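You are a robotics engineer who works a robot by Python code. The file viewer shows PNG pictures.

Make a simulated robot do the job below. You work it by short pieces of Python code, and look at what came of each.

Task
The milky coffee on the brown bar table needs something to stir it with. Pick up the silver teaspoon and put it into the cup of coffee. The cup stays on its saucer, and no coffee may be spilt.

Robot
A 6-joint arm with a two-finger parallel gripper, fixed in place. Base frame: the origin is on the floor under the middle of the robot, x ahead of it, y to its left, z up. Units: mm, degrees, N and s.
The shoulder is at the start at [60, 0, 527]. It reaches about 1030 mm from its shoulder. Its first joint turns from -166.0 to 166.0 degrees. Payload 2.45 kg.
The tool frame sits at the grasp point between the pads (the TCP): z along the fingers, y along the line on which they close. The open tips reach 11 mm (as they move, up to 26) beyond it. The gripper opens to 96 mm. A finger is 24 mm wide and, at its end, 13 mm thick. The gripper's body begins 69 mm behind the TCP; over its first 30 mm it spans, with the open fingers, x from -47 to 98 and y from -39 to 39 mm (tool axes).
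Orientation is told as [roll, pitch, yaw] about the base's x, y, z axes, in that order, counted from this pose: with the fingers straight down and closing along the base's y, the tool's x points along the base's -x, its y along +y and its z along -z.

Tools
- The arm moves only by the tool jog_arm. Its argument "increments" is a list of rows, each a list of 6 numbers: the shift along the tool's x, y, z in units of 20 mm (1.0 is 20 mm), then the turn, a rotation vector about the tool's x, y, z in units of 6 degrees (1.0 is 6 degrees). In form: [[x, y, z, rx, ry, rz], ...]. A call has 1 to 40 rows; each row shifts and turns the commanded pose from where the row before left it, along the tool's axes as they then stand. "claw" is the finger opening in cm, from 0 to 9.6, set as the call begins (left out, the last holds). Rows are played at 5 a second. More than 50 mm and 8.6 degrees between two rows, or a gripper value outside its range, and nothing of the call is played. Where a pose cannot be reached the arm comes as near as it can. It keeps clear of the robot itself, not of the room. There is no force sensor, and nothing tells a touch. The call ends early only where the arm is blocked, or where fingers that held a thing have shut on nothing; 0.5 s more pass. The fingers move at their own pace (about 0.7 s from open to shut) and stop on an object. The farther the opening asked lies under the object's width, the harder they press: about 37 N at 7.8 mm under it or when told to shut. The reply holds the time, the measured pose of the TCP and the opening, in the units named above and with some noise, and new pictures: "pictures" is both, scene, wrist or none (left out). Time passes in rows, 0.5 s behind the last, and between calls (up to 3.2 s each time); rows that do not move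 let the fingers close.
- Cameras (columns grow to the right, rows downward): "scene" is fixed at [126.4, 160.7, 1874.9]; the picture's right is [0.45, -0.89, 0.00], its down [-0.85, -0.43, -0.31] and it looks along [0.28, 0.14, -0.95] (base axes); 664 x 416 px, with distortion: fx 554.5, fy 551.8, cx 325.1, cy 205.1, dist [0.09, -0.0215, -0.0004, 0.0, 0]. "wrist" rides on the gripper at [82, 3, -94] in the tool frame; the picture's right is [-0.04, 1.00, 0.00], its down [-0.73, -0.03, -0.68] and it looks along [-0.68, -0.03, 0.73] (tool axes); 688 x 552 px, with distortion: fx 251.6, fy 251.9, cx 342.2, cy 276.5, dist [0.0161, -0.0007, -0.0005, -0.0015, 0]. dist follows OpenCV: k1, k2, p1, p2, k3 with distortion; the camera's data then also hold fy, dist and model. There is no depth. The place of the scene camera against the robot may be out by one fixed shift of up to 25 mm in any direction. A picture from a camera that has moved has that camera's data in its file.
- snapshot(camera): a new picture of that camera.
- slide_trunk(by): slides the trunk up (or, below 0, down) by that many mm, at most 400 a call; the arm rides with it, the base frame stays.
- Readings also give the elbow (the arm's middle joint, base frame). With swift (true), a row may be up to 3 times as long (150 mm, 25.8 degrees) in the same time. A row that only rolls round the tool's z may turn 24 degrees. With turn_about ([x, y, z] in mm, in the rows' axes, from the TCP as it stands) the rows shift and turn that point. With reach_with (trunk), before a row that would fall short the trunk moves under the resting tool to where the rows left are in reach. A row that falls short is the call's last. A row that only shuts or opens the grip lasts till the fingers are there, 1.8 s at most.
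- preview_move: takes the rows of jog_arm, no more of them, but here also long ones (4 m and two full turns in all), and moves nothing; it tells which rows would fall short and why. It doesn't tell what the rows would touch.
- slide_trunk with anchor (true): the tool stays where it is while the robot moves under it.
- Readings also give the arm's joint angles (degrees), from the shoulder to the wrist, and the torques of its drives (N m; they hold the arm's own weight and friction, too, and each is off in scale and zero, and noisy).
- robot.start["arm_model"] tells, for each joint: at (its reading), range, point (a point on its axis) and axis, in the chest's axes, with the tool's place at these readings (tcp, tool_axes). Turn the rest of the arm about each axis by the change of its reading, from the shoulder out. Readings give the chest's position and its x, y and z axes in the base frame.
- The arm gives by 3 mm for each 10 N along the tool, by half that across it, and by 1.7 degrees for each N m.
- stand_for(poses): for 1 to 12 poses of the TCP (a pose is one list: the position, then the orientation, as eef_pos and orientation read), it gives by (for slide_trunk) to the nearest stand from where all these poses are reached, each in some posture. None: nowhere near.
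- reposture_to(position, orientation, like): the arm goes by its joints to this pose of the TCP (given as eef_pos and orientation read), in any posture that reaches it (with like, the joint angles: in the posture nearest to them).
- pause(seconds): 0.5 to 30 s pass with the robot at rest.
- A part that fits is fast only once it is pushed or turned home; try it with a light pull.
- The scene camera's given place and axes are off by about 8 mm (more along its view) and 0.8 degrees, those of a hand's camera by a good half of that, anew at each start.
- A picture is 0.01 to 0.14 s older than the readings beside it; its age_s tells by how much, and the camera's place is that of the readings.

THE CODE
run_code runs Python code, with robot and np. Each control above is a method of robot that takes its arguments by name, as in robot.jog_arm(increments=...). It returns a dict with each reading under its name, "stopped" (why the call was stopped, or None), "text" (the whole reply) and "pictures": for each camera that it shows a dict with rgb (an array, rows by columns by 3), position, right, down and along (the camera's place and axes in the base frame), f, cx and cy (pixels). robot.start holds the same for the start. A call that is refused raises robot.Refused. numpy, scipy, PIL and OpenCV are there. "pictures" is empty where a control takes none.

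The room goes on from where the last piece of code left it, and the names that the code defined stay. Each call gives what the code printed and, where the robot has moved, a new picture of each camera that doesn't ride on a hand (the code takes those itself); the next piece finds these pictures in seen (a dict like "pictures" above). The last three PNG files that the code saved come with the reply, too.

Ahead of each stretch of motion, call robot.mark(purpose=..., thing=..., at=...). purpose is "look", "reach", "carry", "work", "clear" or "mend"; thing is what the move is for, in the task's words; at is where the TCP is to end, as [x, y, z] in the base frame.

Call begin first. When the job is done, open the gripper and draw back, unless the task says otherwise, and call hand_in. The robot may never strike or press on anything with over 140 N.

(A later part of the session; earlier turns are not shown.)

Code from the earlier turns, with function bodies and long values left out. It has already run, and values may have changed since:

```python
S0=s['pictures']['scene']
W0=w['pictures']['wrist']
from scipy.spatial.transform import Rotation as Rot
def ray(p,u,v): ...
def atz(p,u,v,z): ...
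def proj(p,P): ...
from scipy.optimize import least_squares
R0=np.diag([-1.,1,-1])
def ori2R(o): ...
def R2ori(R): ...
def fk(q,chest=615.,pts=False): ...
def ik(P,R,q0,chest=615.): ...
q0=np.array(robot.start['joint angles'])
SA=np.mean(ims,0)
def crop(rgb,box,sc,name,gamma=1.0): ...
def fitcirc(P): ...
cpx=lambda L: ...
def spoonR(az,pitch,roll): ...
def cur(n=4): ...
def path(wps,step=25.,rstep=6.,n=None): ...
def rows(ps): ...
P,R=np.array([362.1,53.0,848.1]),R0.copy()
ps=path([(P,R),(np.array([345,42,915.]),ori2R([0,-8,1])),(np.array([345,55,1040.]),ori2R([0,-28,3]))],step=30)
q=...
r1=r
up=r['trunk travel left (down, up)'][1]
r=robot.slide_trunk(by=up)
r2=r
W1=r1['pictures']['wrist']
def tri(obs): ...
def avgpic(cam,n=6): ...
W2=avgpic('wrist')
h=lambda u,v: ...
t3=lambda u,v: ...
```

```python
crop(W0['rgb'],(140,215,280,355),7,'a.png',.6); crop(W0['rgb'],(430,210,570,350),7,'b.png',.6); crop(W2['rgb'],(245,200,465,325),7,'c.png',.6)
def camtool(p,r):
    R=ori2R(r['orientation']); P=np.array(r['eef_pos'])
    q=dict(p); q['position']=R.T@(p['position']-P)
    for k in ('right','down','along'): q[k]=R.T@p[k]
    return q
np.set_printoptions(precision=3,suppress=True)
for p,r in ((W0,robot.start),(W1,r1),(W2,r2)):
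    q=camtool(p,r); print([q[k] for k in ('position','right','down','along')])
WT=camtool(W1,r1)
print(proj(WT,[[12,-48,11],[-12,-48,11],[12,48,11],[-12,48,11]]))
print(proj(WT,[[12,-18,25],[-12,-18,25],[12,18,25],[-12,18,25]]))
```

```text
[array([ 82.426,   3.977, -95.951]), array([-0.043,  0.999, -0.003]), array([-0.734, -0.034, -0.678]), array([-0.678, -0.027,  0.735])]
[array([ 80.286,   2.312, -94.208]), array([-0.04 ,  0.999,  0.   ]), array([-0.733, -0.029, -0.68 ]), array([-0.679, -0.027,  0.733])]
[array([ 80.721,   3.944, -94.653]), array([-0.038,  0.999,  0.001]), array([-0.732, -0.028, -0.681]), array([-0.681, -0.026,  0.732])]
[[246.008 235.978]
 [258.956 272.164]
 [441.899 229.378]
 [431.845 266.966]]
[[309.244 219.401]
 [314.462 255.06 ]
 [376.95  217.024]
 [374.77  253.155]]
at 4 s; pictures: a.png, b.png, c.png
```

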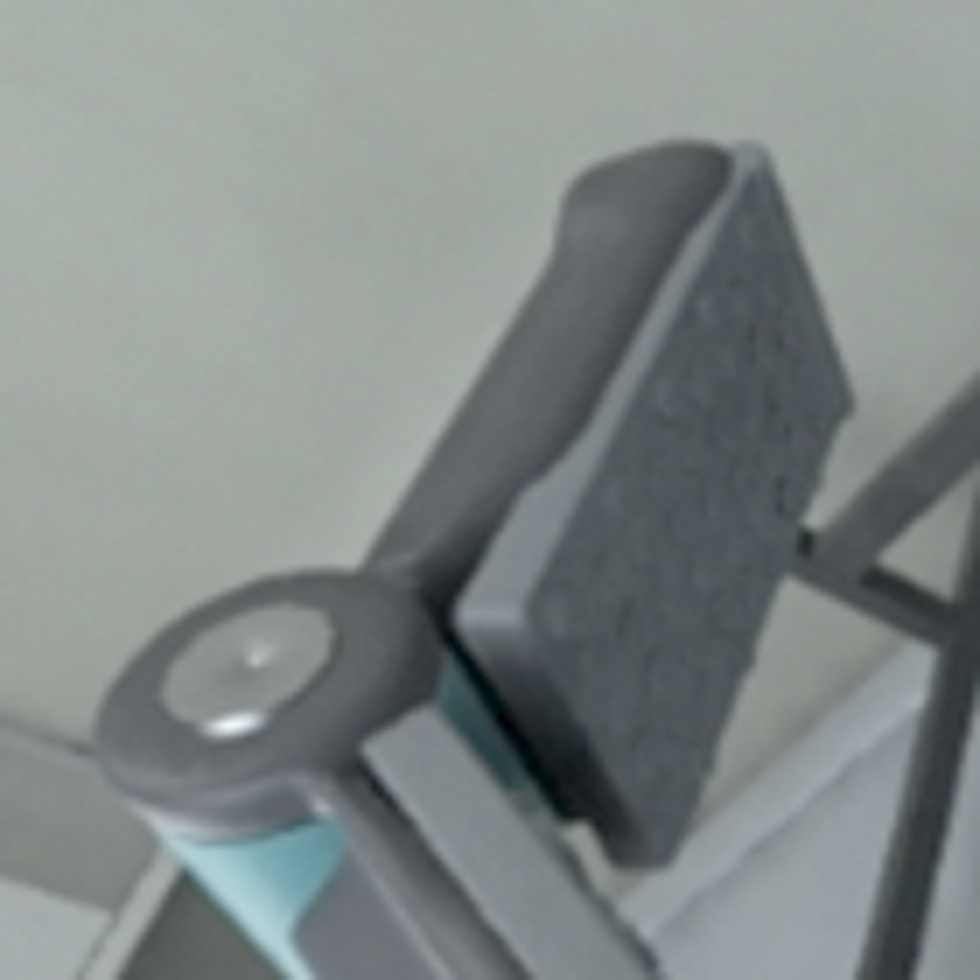

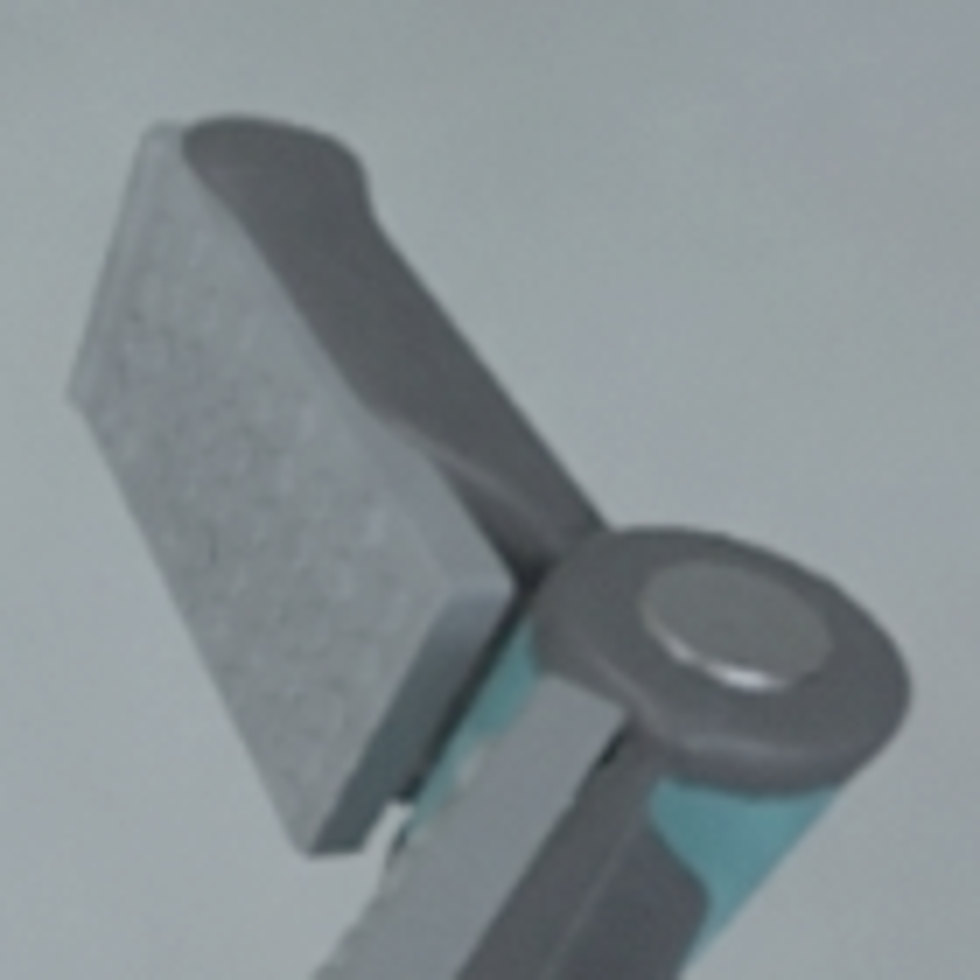

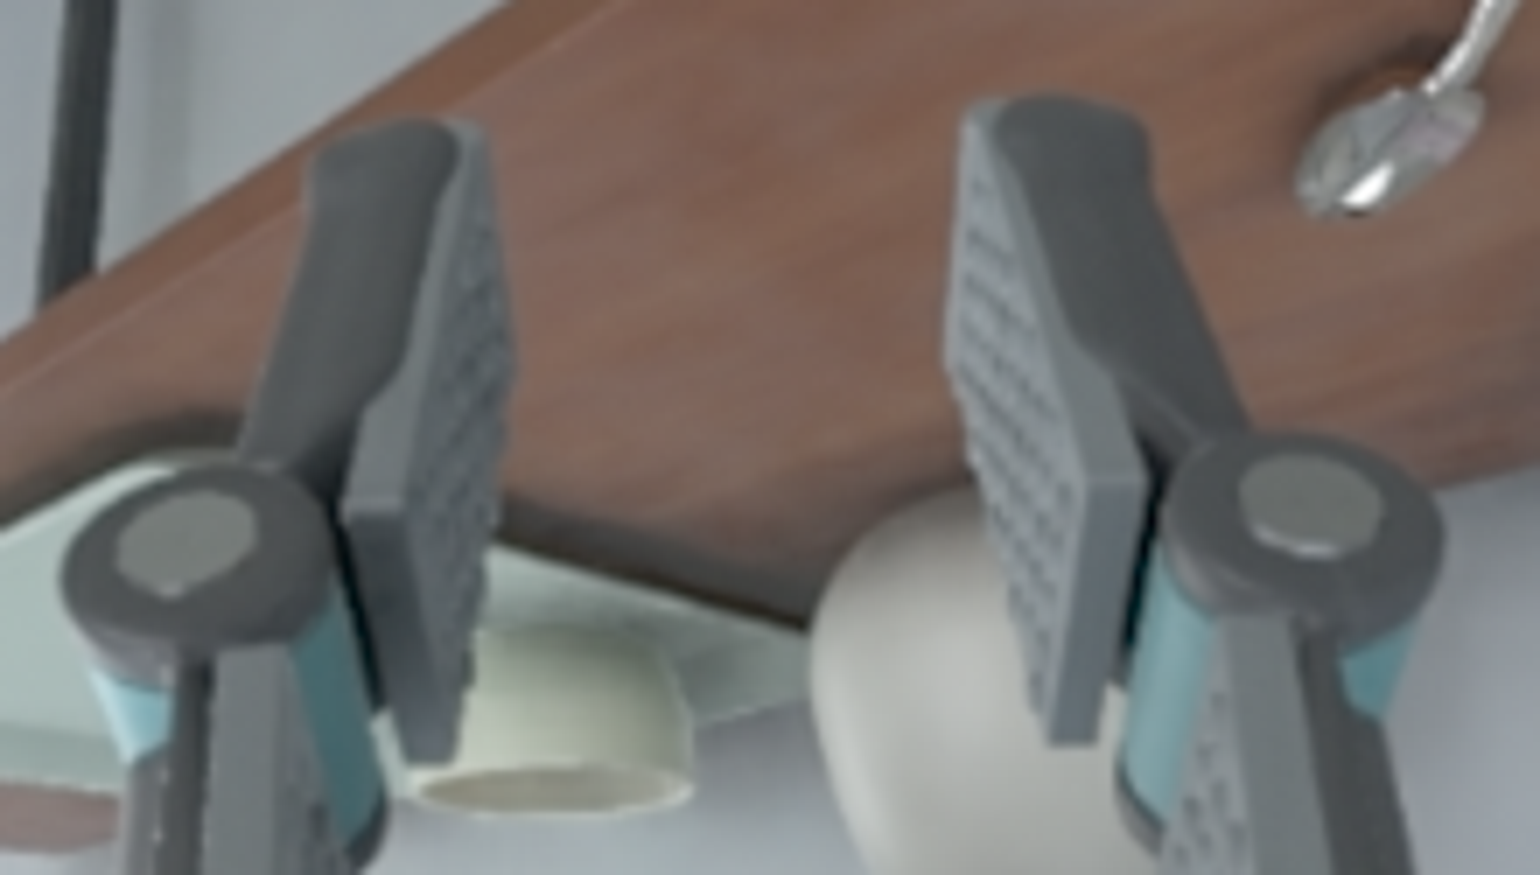

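```python
WT['position']=np.array([81.7,3.1,-94.3])
Mn=np.array([WT['right'],WT['down'],WT['along']]).T
obsF=np.array([(248.8,234.9),(261.6,272.4),(450.5,226.9),(439.1,265.5),(244.5+482/7,199.5+120/7),(244.5+519/7,199.5+375/7),(244.5+965/7,199.5+100/7),(244.5+944/7,199.5+358/7)])
def adj(p,x):
    # x: shift in camera axes (mm), rotation in camera axes (deg)
    M=np.array([p['right'],p['down'],p['along']]).T
    q=dict(p); q['position']=p['position']+M@x[:3]
    M2=M@Rot.from_rotvec(np.radians(x[3:6])).as_matrix()
    q['right'],q['down'],q['along']=M2.T
    return q
def fres(x):
    zt,hw=x[6],x[7]
    Pp=[[hw,-48,11],[-hw,-48,11],[hw,48,11],[-hw,48,11],[hw,-18,zt],[-hw,-18,zt],[hw,18,zt],[-hw,18,zt]]
    return np.r_[(proj(adj(WT,x),Pp)-obsF).ravel()/.6,x[:3]/3,x[3:6]/.35,(hw-12)/.5]
sol=least_squares(fres,np.r_[np.zeros(6),25,12]); xw=sol.x; print(xw,sol.fun[:16]*.6, adj(WT,xw)['position'])
for n,a,b in [('end',(434.5+93,214.5+17.3),(414.5+755/9,119.5+128/9)),('neck',(434.5+33,214.5+73),(414.5+335/9,119.5+835/9)),('tip',(434.5+13,214.5+81),(414.5+165/9,119.5+1000/9)),('slot',h(1303,482),h(1192,254)),('corner',h(299,682),h(310,624))]:
    print(n,tri([(adj(W1,xw),*a),(adj(W2,xw),*b)]))
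P,R=np.array([343.5,54.5,1127.3]),ori2R([0.2,-27.8,3])
ps=path([(P,R),(np.array([372,140,1100.]),ori2R([0,-21,2.5])),(np.array([392,178,1062.]),ori2R([0,-13.5,2]))],step=25)
print(len(ps),robot.preview_move(increments=rows(ps))['text'])
q=np.array(r2['joint angles'])
np.set_printoptions(precision=1,suppress=True)
for p,r in ps:
    q,e=ik(p,r,q,615.4); print(p,q,round(e,1))
```

```text
[-3.2    1.157  4.44  -0.022 -0.081  0.304 26.204 11.981] [-0.133  0.075  0.206 -0.326 -0.325  0.102 -0.022  0.28   0.028 -0.106
 -0.218 -0.03   0.05  -0.096  0.424  0.109] [ 77.964  -0.253 -91.83 ]
end (array([ 382.796,  179.222, 1002.671]), array([0.156, 0.156]))
neck (array([ 471.817,  179.014, 1015.218]), array([0.545, 0.545]))
tip (array([ 518.153,  176.941, 1011.252]), array([2.253, 2.253]))
slot (array([ 361.07 ,  228.782, 1022.001]), array([0.424, 0.424]))
corner (array([1035.603, -523.354,  995.392]), array([0.605, 0.605]))
10 every row is in reach
[ 343.5   54.5 1127.3] [-15.  -14.1   0.   60.3  -5.6 106.4   9.1] 0.0
[ 345.9   63.6 1126.5] [-17.4 -13.4   0.   59.8  -6.7 106.7  10.9] 0.0
[ 350.1   78.5 1124.1] [-21.  -12.2   0.   59.1  -8.3 107.3  13.7] 0.0
[ 355.8   96.8 1119.2] [-24.6 -10.5   0.   58.4  -9.6 108.1  16.8] 0.0
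[ 362.5  116.1 1111.9] [-27.6  -8.6   0.   57.6 -10.3 109.   19.7] 0.0
[ 369.7  134.6 1102.9] [-29.9  -6.5   0.   56.9 -10.4 109.8  22.1] 0.0
[ 376.9  150.8 1092.7] [-31.3  -4.5   0.   56.5  -9.9 110.6  24. ] 0.0
[ 383.5  163.7 1080.1] [-31.9  -2.9   0.   56.7  -8.9 111.1  25.4] 0.0
[ 388.8  172.9 1068.9] [-32.1  -1.7   0.   57.2  -7.9 111.5  26.3] 0.0
[ 392.  178. 1062.] [-32.2  -1.    0.   57.5  -7.2 111.6  26.8] 0.0
at 4 s; pictures: scene
```

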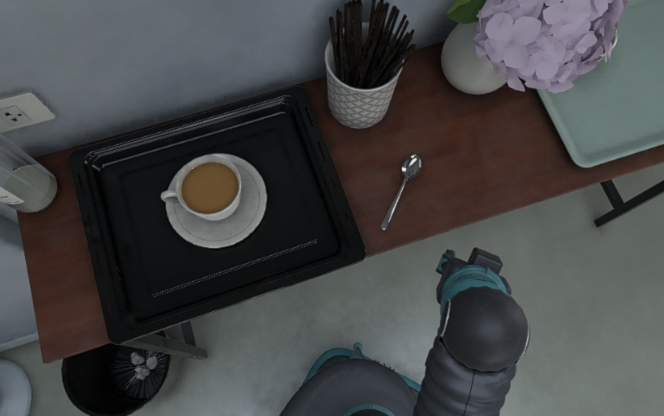

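```python
ps=path([(P,R),(np.array([375,140,1098.]),ori2R([0,-20.5,2.2])),(np.array([399,179,1056.]),ori2R([0,-12.5,1.5]))],step=25)
robot.mark(purpose='reach',thing='silver teaspoon',at=[399,179,1056])
r3=robot.jog_arm(increments=rows(ps),pictures='wrist'); print(r3['text'])
W3=avgpic('wrist'); S3=avgpic('scene')
print(W3['position'],r3['pictures']['wrist']['position'])
crop(W3['rgb'],(0,0,688,552),2,'a.png',.8); crop(W3['rgb'],(270,140,430,340),6,'b.png',.8)
```

```text
time: 6.0
eef_pos: [400.4, 178.2, 1055.7]
orientation: [0.0, -12.7, 1.4]
gripper_width: 35.8
joint angles: [-31.2, -0.1, 0.0, 57.6, -6.7, 111.3, 26.6]
joint torques: [0.09, -11.2, -0.03, -8.49, 0.01, -0.4, -0.15]
elbow: [91.5, 20.0, 1035.5]
joints allow a turn about the tool's z of: [140.0, -190.0]
trunk travel left (down, up): [-150.0, 0.0]
chest position: [-0.6, 0.5, 615.9]
chest axes: [[1.0, 0.0, 0.0], [0.0, 1.0, -0.0001], [0.0, 0.0001, 1.0]]
pos sd [0. 0. 0.]
pos sd [0. 0. 0.]
[ 299.4  179.7 1129.4] [ 299.5  179.7 1129.4]
at 6 s; pictures: scene, a.png, b.png
```

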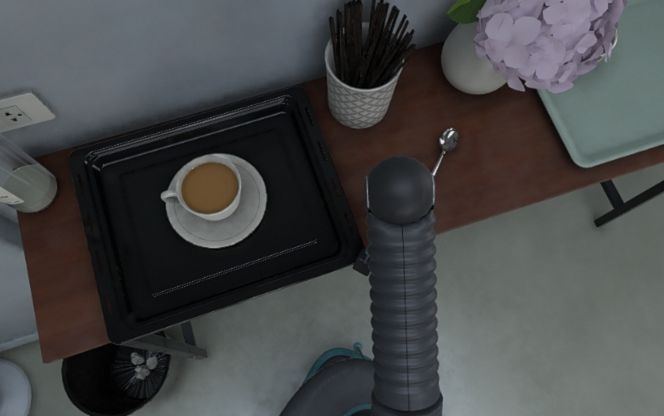

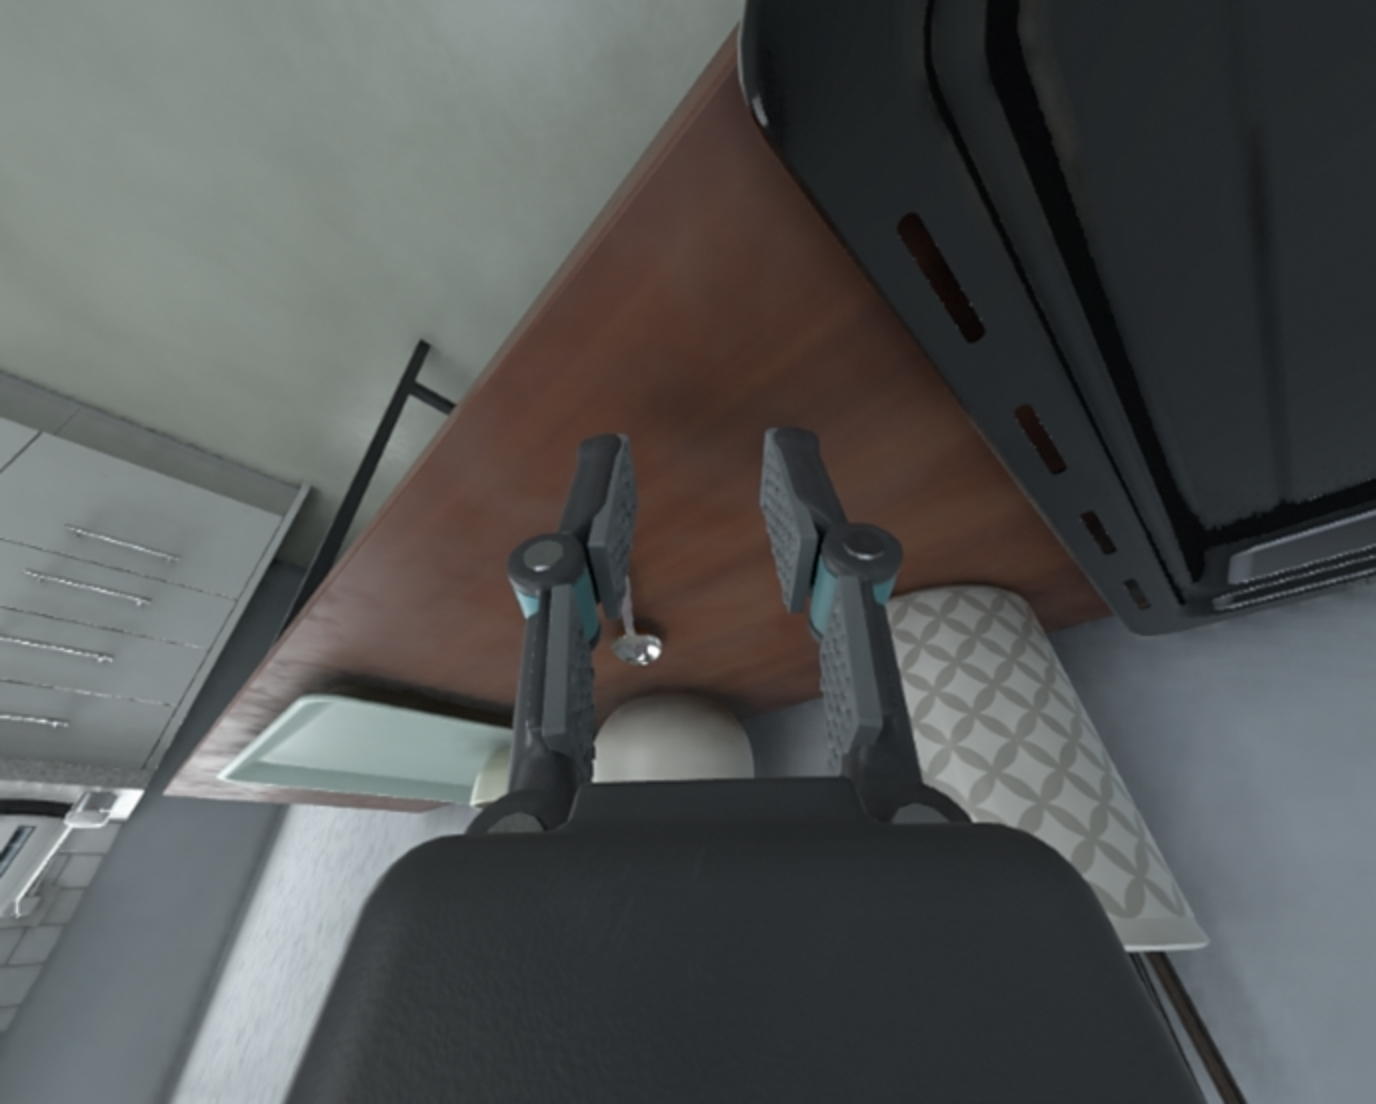

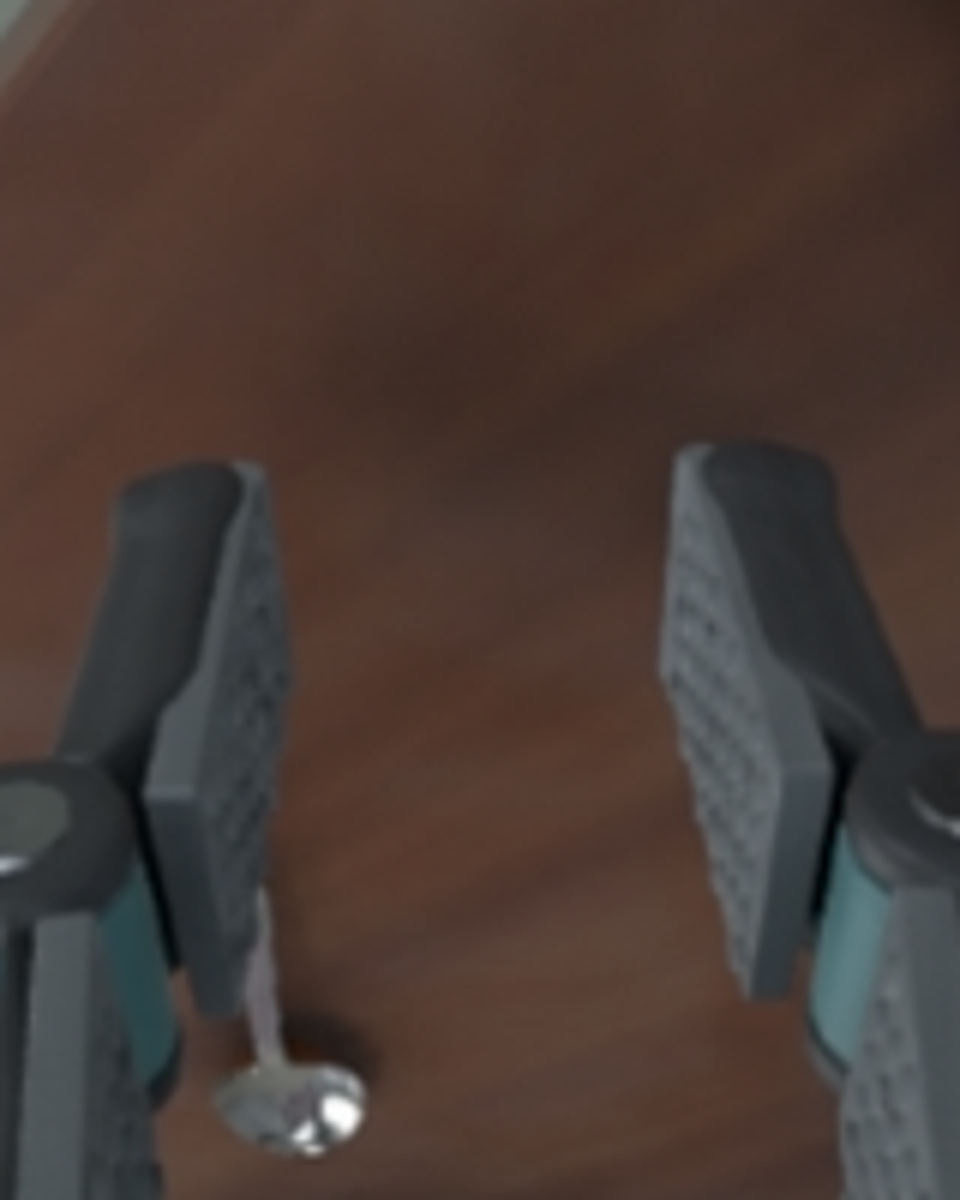

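```python
A1,A2,A3=[adj(p,xw) for p in (W1,W2,W3)]
for n,a,b,c in [('slot',(1303,482),(1192,254),(943,280)),('slot2',(1279,537),(1194,349),(1041,440)),('slot3',(1268,571),(1195,410),(1099,533)),('corner',(299,682),(310,624),(163,794))]:
    print(n,tri([(A1,*h(*a)),(A2,*h(*b)),(A3,*h(*c))]),tri([(A2,*h(*b)),(A3,*h(*c))]))
W3b=r3['pictures']['wrist']
crop(np.hstack([W3b['rgb'][270:345,285:350],W3['rgb'][270:345,285:350]]),(0,0,130,75),10,'a.png',.8)
crop(S3['rgb'],(390,110,490,210),10,'b.png',.8)
d=np.abs(S3['rgb']-SA).sum(2); crop(np.dstack([d*3]*3),(0,0,664,416),2,'c.png')
```

```text
slot (array([ 360.9,  229.8, 1021.5]), array([0.4, 1.2, 1.6])) (array([ 361.4,  230.8, 1020.3]), array([1.4, 1.4]))
slot2 (array([ 407.2,  276.4, 1021.3]), array([0.6, 1.2, 1.7])) (array([ 409.2,  279.1, 1018.9]), array([1.4, 1.4]))
slot3 (array([ 452.1,  321.8, 1021.5]), array([0.5, 1.4, 1.5])) (array([ 462.5,  333.4, 1013.8]), array([1., 1.]))
corner (array([1020.6, -513. ,  998. ]), array([1.3, 0.8, 0.6])) (array([1020.5, -513.4,  998.5]), array([0.2, 0.2]))
at 6 s; pictures: a.png, b.png, c.png
```

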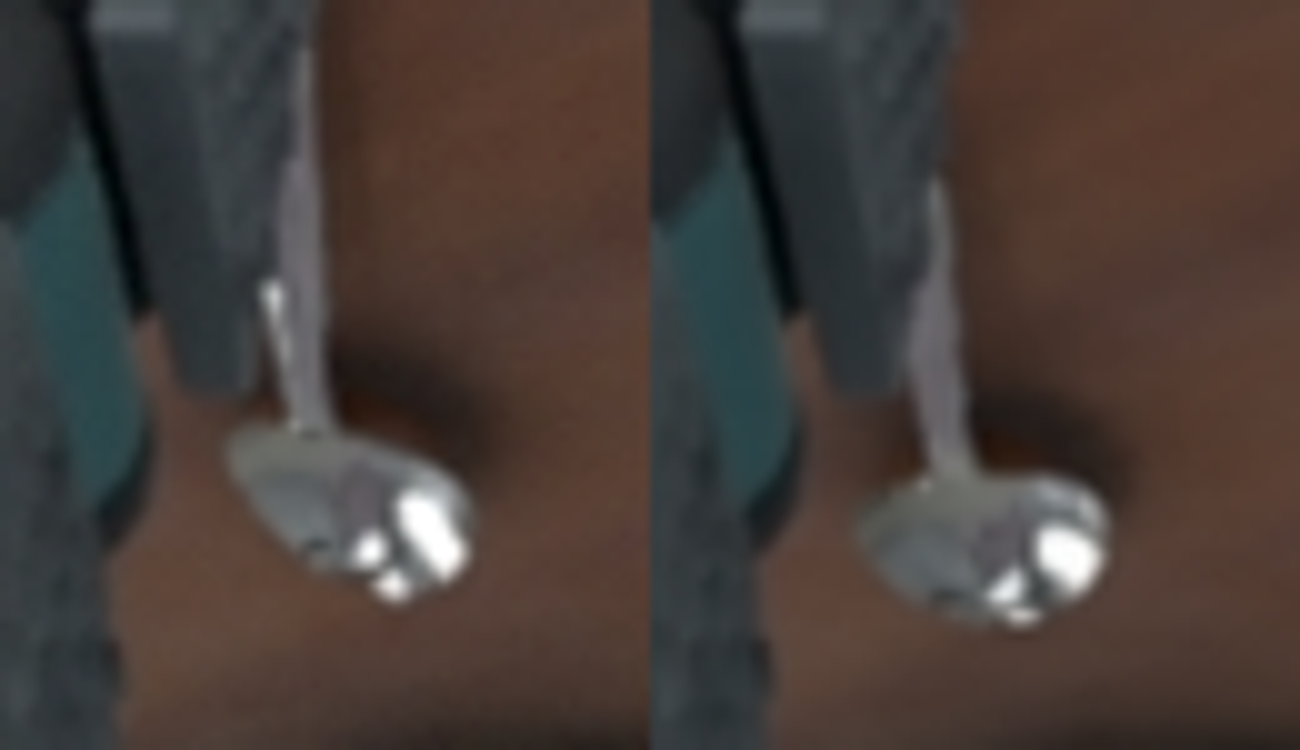

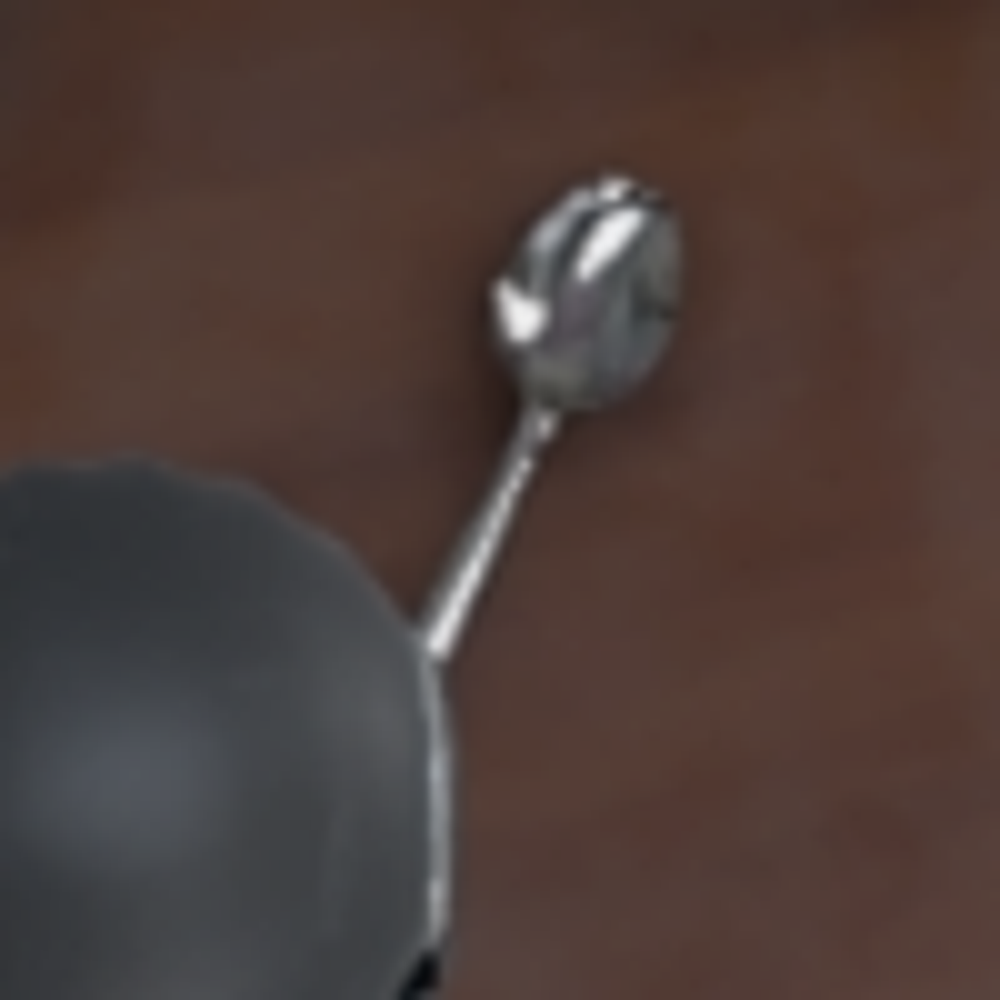

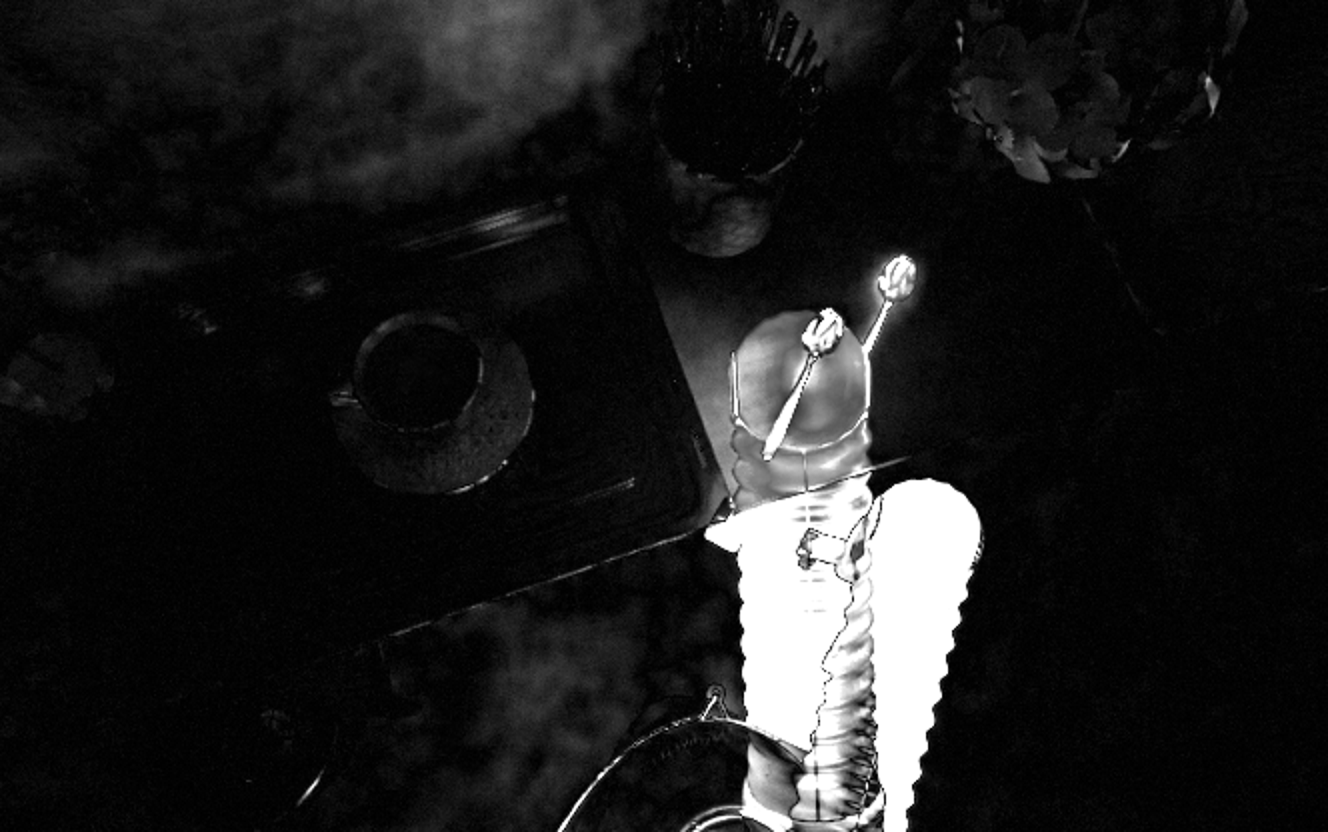

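```python
W4=avgpic('wrist'); S4=avgpic('scene'); A4=adj(W4,xw)
crop(np.hstack([W3['rgb'][270:345,285:350],W4['rgb'][270:345,285:350]]),(0,0,130,75),10,'a.png',.8)
crop(S4['rgb'],(390,110,490,210),10,'b.png',.8)
o=lambda u,v:(349.5+u/10,139.5+v/10); nn=lambda u,v:(389.5+u/10,109.5+v/10)
print('old end',atz(S0,*o(333,905),1003),'mid',atz(S0,*o(450,620),1005),'neck',atz(S0,*o(568,380),1013),'tip',atz(S0,*o(660,148),1011))
print('new mid',atz(S0,*nn(435,640),1005),'neck',atz(S0,*nn(547,405),1013),'tip',atz(S0,*nn(635,180),1011))
print('wrist neck',atz(A4,284.5+30.3,269.5+47.5,1013),'tip',atz(A4,284.5+36.5,269.5+62.5,1011),'mid',atz(A4,284.5+28,269.5+34,1008))
```

```text
pos sd [0. 0. 0.]
pos sd [0. 0. 0.]
old end [ 383.2  185.8 1003. ] mid [ 435.8  189.4 1005. ] neck [ 480.   189.4 1013. ] tip [ 526.  193. 1011.]
new mid [ 509.9  152.9 1005. ] neck [ 553.8  153.3 1013. ] tip [ 599.9  156.7 1011. ]
wrist neck [ 544.4  145.  1013. ] tip [ 590.2  147.4 1011. ] mid [ 524.1  144.6 1008. ]
at 6 s; pictures: a.png, b.png
```

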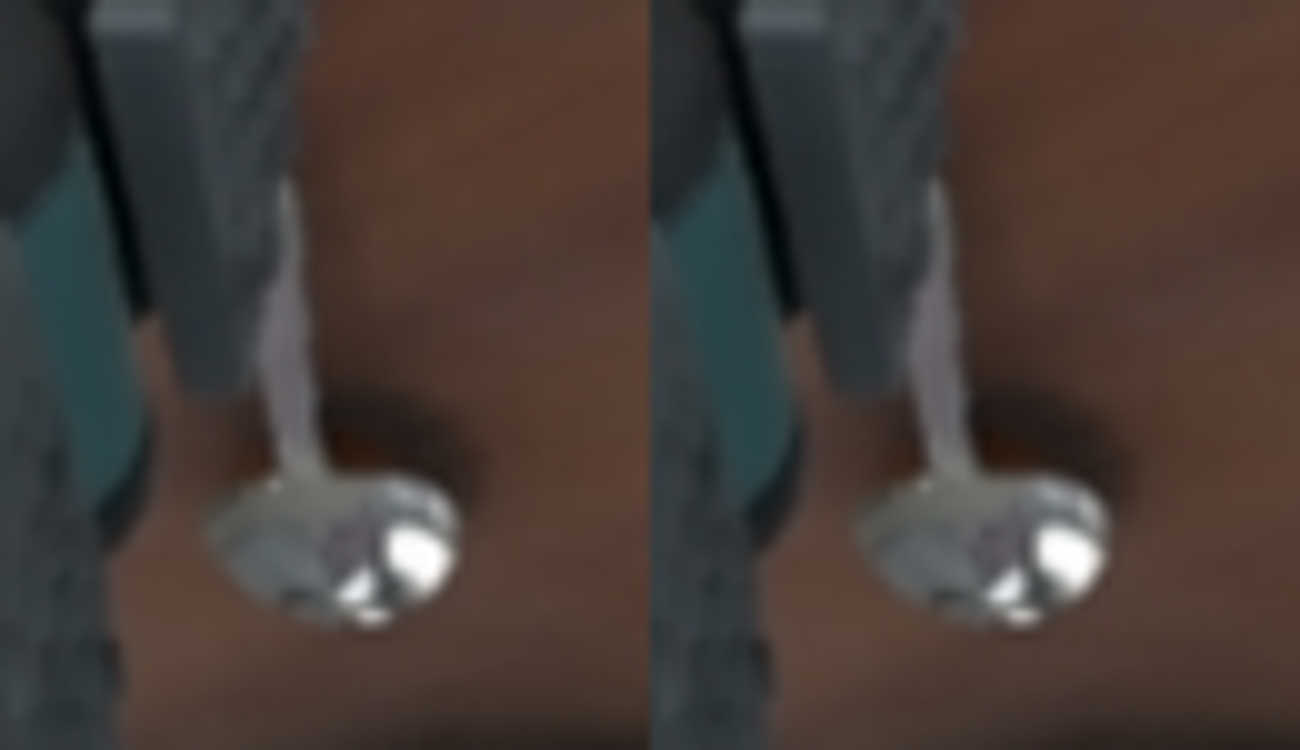

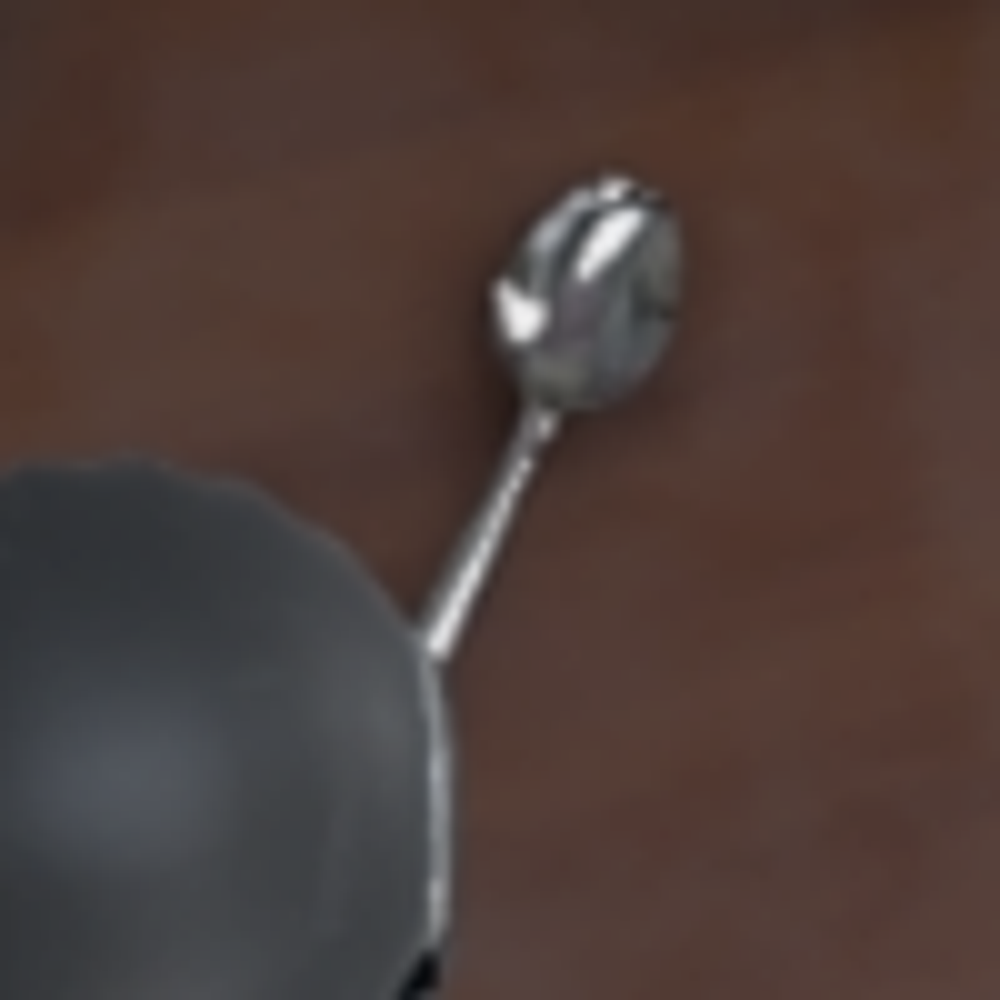

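```python
P,R=np.array([399.7,178.6,1055.8]),ori2R([0,-12.6,1.5])
ps=path([(P,R),(np.array([471,143.5,1045.]),ori2R([0,-10,1.5]))],step=22)
pv=robot.preview_move(increments=rows(ps))['text']; print(pv)
for tl in (3,4,5,6,7): print(tl,ik(np.array([477,143.5,1027.]),ori2R([0,-tl,1.5]),r3['joint angles'],615.4))
if pv.startswith('every row'):
    robot.mark(purpose='reach',thing='silver teaspoon',at=[471,143.5,1045])
    r5=robot.jog_arm(increments=rows(ps),claw=2.8,pictures='wrist'); print(r5['text'])
    W5=avgpic('wrist'); S5=avgpic('scene')
    crop(W5['rgb'],(0,0,688,552),2,'a.png',.8); crop(W5['rgb'],(270,160,430,360),6,'b.png',.8)
```

```text
every row is in reach
3 (array([-19.5,   9.4,   0. ,  51.4,  -1. , 115. ,  17.5]), np.float64(9.599909107286567))
4 (array([-19.6,   9.5,   0. ,  50.9,  -1.4, 115. ,  17.5]), np.float64(5.952921155552815))
5 (array([-19.8,   9.6,   0. ,  50.3,  -1.7, 115. ,  17.5]), np.float64(2.309279957476362))
6 (array([-19.9,   9.4,   0. ,  50.4,  -2.1, 114.5,  17.5]), np.float64(7.762968120353541e-14))
7 (array([-20.1,   8.7,   0. ,  51.4,  -2.4, 113.3,  17.5]), np.float64(1.3266382066947587e-11))
time: 7.6
eef_pos: [469.7, 143.4, 1046.3]
orientation: [-0.2, -10.0, 1.5]
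gripper_width: 27.6
joint angles: [-21.0, 8.2, 0.0, 48.6, -3.8, 113.7, 17.6]
joint torques: [0.29, -14.88, -0.04, -8.3, -0.14, -0.34, -0.22]
elbow: [150.3, 36.2, 1020.8]
joints allow a turn about the tool's z of: [150.0, -190.0]
trunk travel left (down, up): [-150.0, 0.0]
chest position: [-0.6, 0.5, 615.9]
chest axes: [[1.0, 0.0, -0.0001], [0.0, 1.0, -0.0001], [0.0001, 0.0001, 1.0]]
pos sd [0. 0. 0.]
pos sd [0. 0. 0.]
at 8 s; pictures: scene, a.png, b.png
```

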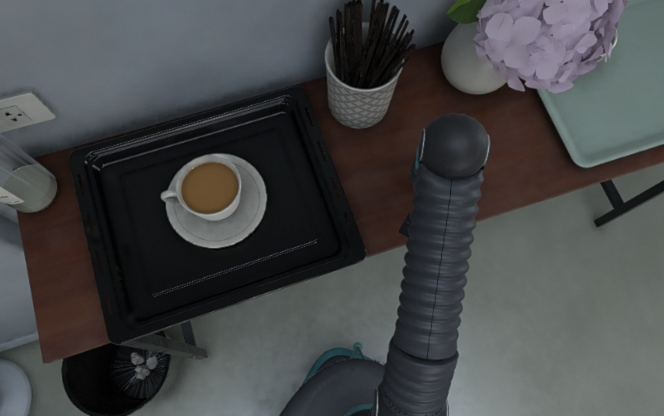

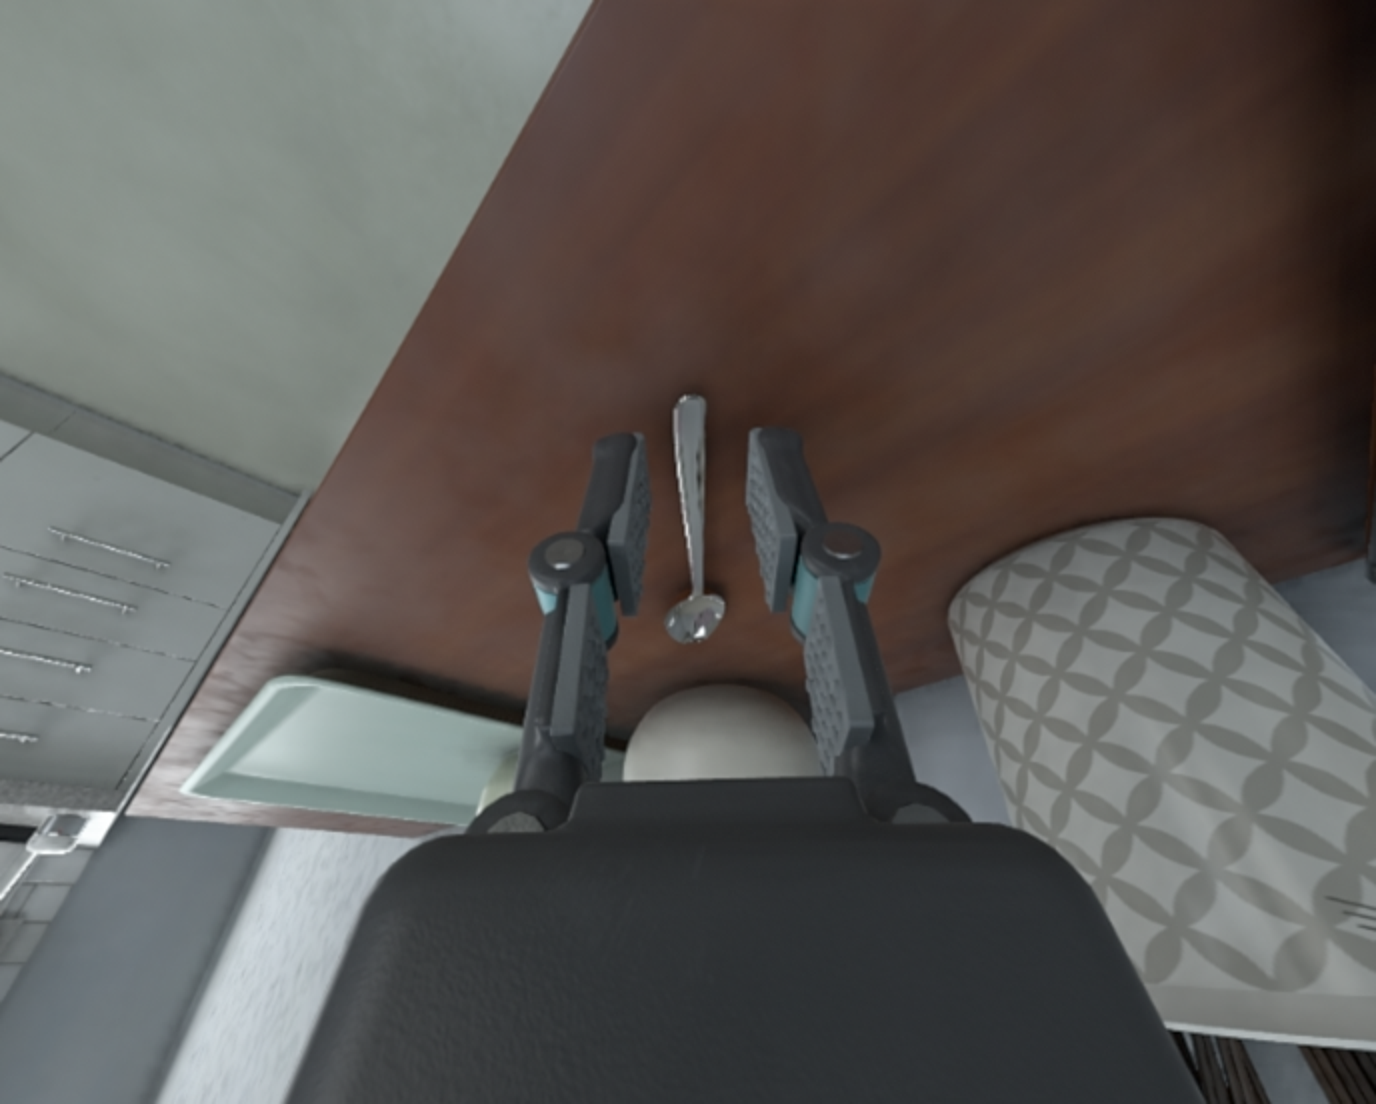

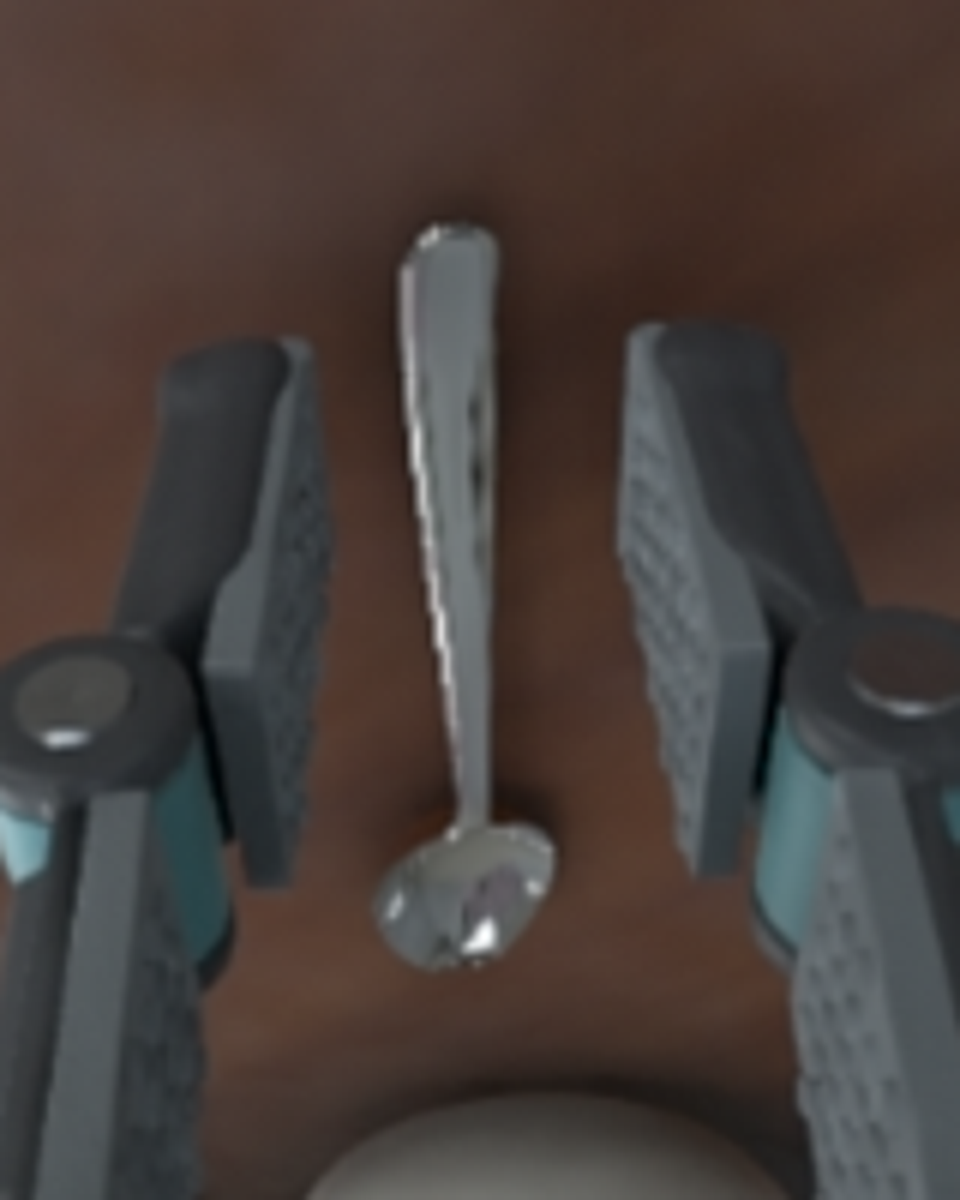

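```python
A5=adj(W5,xw)
W6=avgpic('wrist')
crop(np.hstack([r5['pictures']['wrist']['rgb'][190:330,320:375],W5['rgb'][190:330,320:375],W6['rgb'][190:330,320:375]]),(0,0,165,140),8,'a.png',.8)
from scipy.ndimage import map_coordinates, gaussian_filter
def ortho(p,z,xr,yr,res=1.):
    X,Y=np.meshgrid(np.arange(*xr,res),np.arange(*yr,res))
    uv=proj(p,np.c_[X.ravel(),Y.ravel(),np.full(X.size,z)])
    return np.dstack([map_coordinates(np.array(p['rgb'],float)[...,c],[uv[:,1],uv[:,0]],order=1).reshape(X.shape) for c in range(3)]),uv.reshape(*X.shape,2)
O=[ortho(p,1000,(300,650),(-50,330))[0] for p in (A2,A3,A5)]
crop(np.hstack(O)*1.6,(0,0,1050,380),2,'b.png')
# front top edge as seen in each picture, at several heights
E={'1':(A1,[(434.5+0,214.5+24.5),(434.5+66,214.5+0.5)]),'2':(A2,[(414.5,119.5+255/9),(414.5+400/9,119.5+.3)]),'5':(A5,[h(596,2),h(378,390)])}
for z in (996,1000,1004):
    print(z,{k:[round(float(atz(p,u,v,z)[:2].sum()),1) for u,v in L] for k,(p,L) in E.items()})
c6=lambda u,v:(269.5+u/6,159.5+v/6)
for n,uv,z in [('end',(452,225),1003),('l',(402,280),1002),('r',(499,280),1002),('l',(412,480),1003),('r',(494,480),1003),('neck',(474,828),1013),('tip',(462,968),1011)]:
    print(n,atz(A5,*c6(*uv),z))
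print(tri([(A5,*c6(474,828)),(A4,284.5+30.3,269.5+47.5)]))
print(W5['position'],W6['position'])
```

```text
pos sd [0. 0. 0.]
996 {'1': [527.5, 527.5], '2': [520.6, 521.5], '5': [517.6, 517.1]}
1000 {'1': [516.4, 516.4], '2': [515.2, 516.1], '5': [517.7, 517.1]}
1004 {'1': [505.3, 505.3], '2': [509.7, 510.6], '5': [517.7, 517.2]}
end [ 463.1  143.1 1003. ]
l [ 470.   138.1 1002. ]
r [ 470.2  147.6 1002. ]
l [ 496.   138.4 1003. ]
r [ 496.2  147.5 1003. ]
neck [ 552.3  145.3 1013. ]
tip [ 597.4  143.6 1011. ]
(array([ 558.5,  144.3, 1007.6]), array([1.7, 1.7]))
[ 373.   145.2 1125.8] [ 373.   145.2 1125.8]
at 8 s; pictures: a.png
```

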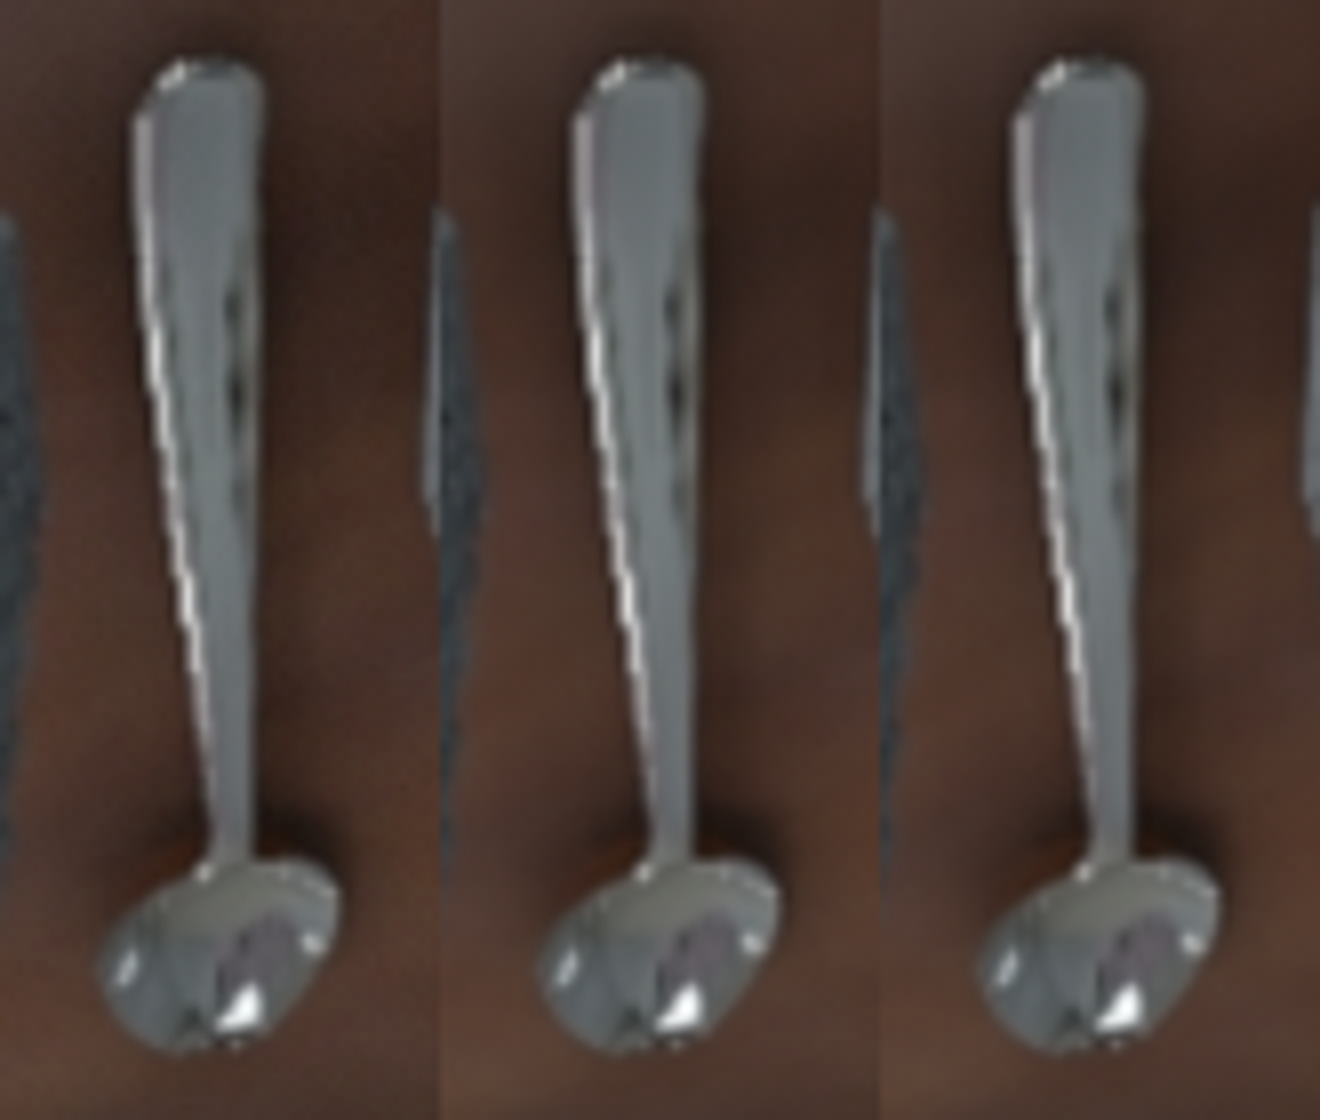

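```python
def tcp_from_cam(p):
    M=np.array([p['right'],p['down'],p['along']]).T; R=Rot.from_matrix(M@Mn.T).as_matrix()
    return p['position']-R@WT['position'],R
for p,r in ((W0,robot.start),(W1,r1),(W2,r2),(W3,r3),(W5,r5)):
    a,b=tcp_from_cam(p); print(a,R2ori(b),r['eef_pos'],r['orientation'])
P,R=np.array([470.1,143.6,1045.7]),ori2R([-0.1,-10,1.5])
ps=path([(P,R),(np.array([482,143,1027.4]),ori2R([0,-6.5,1.0]))],n=5)
pv=robot.preview_move(increments=rows(ps))['text']; print(pv)
if pv.startswith('every row'):
    robot.mark(purpose='reach',thing='silver teaspoon',at=[482,143,1027.4])
    r6=robot.jog_arm(increments=rows(ps),pictures='wrist'); print(r6['text'])
    W6=avgpic('wrist'); print(tcp_from_cam(W6)[0])
    crop(W6['rgb'],(270,160,430,360),6,'b6.png',.7)
```

```text
[361.   54.2 849.4] [ 0.1  0.  -0.1] [361.9, 53.3, 847.9] [-0.1, -0.1, 0.1]
[ 343.8   54.9 1040.1] [  0.3 -27.8   3. ] [342.5, 55.6, 1039.5] [0.3, -27.8, 3.0]
[ 344.4   54.7 1127.7] [  0.2 -27.8   3.1] [343.7, 53.7, 1126.7] [0.3, -27.7, 3.0]
[ 399.8  179.2 1055.3] [ -0.  -12.6   1.5] [400.4, 178.2, 1055.7] [0.0, -12.7, 1.4]
[ 469.9  144.6 1047.1] [ -0.1 -10.    1.6] [469.7, 143.4, 1046.3] [-0.2, -10.0, 1.5]
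every row is in reach
time: 9.1
eef_pos: [482.2, 143.7, 1027.9]
orientation: [-0.2, -6.6, 0.8]
gripper_width: 27.6
joint angles: [-19.8, 10.1, 0.0, 49.3, -2.5, 114.5, 17.8]
joint torques: [-0.56, -15.38, -0.12, -8.75, -0.06, -0.14, -0.22]
elbow: [165.6, 39.3, 1019.6]
joints allow a turn about the tool's z of: [150.0, -190.0]
trunk travel left (down, up): [-150.0, 0.0]
chest position: [-0.5, 0.5, 615.9]
chest axes: [[1.0, 0.0, -0.0001], [0.0, 1.0, -0.0002], [0.0001, 0.0002, 1.0]]
pos sd [0. 0. 0.]
[ 482.8  142.8 1028.6]
at 9 s; pictures: scene, b6.png
```

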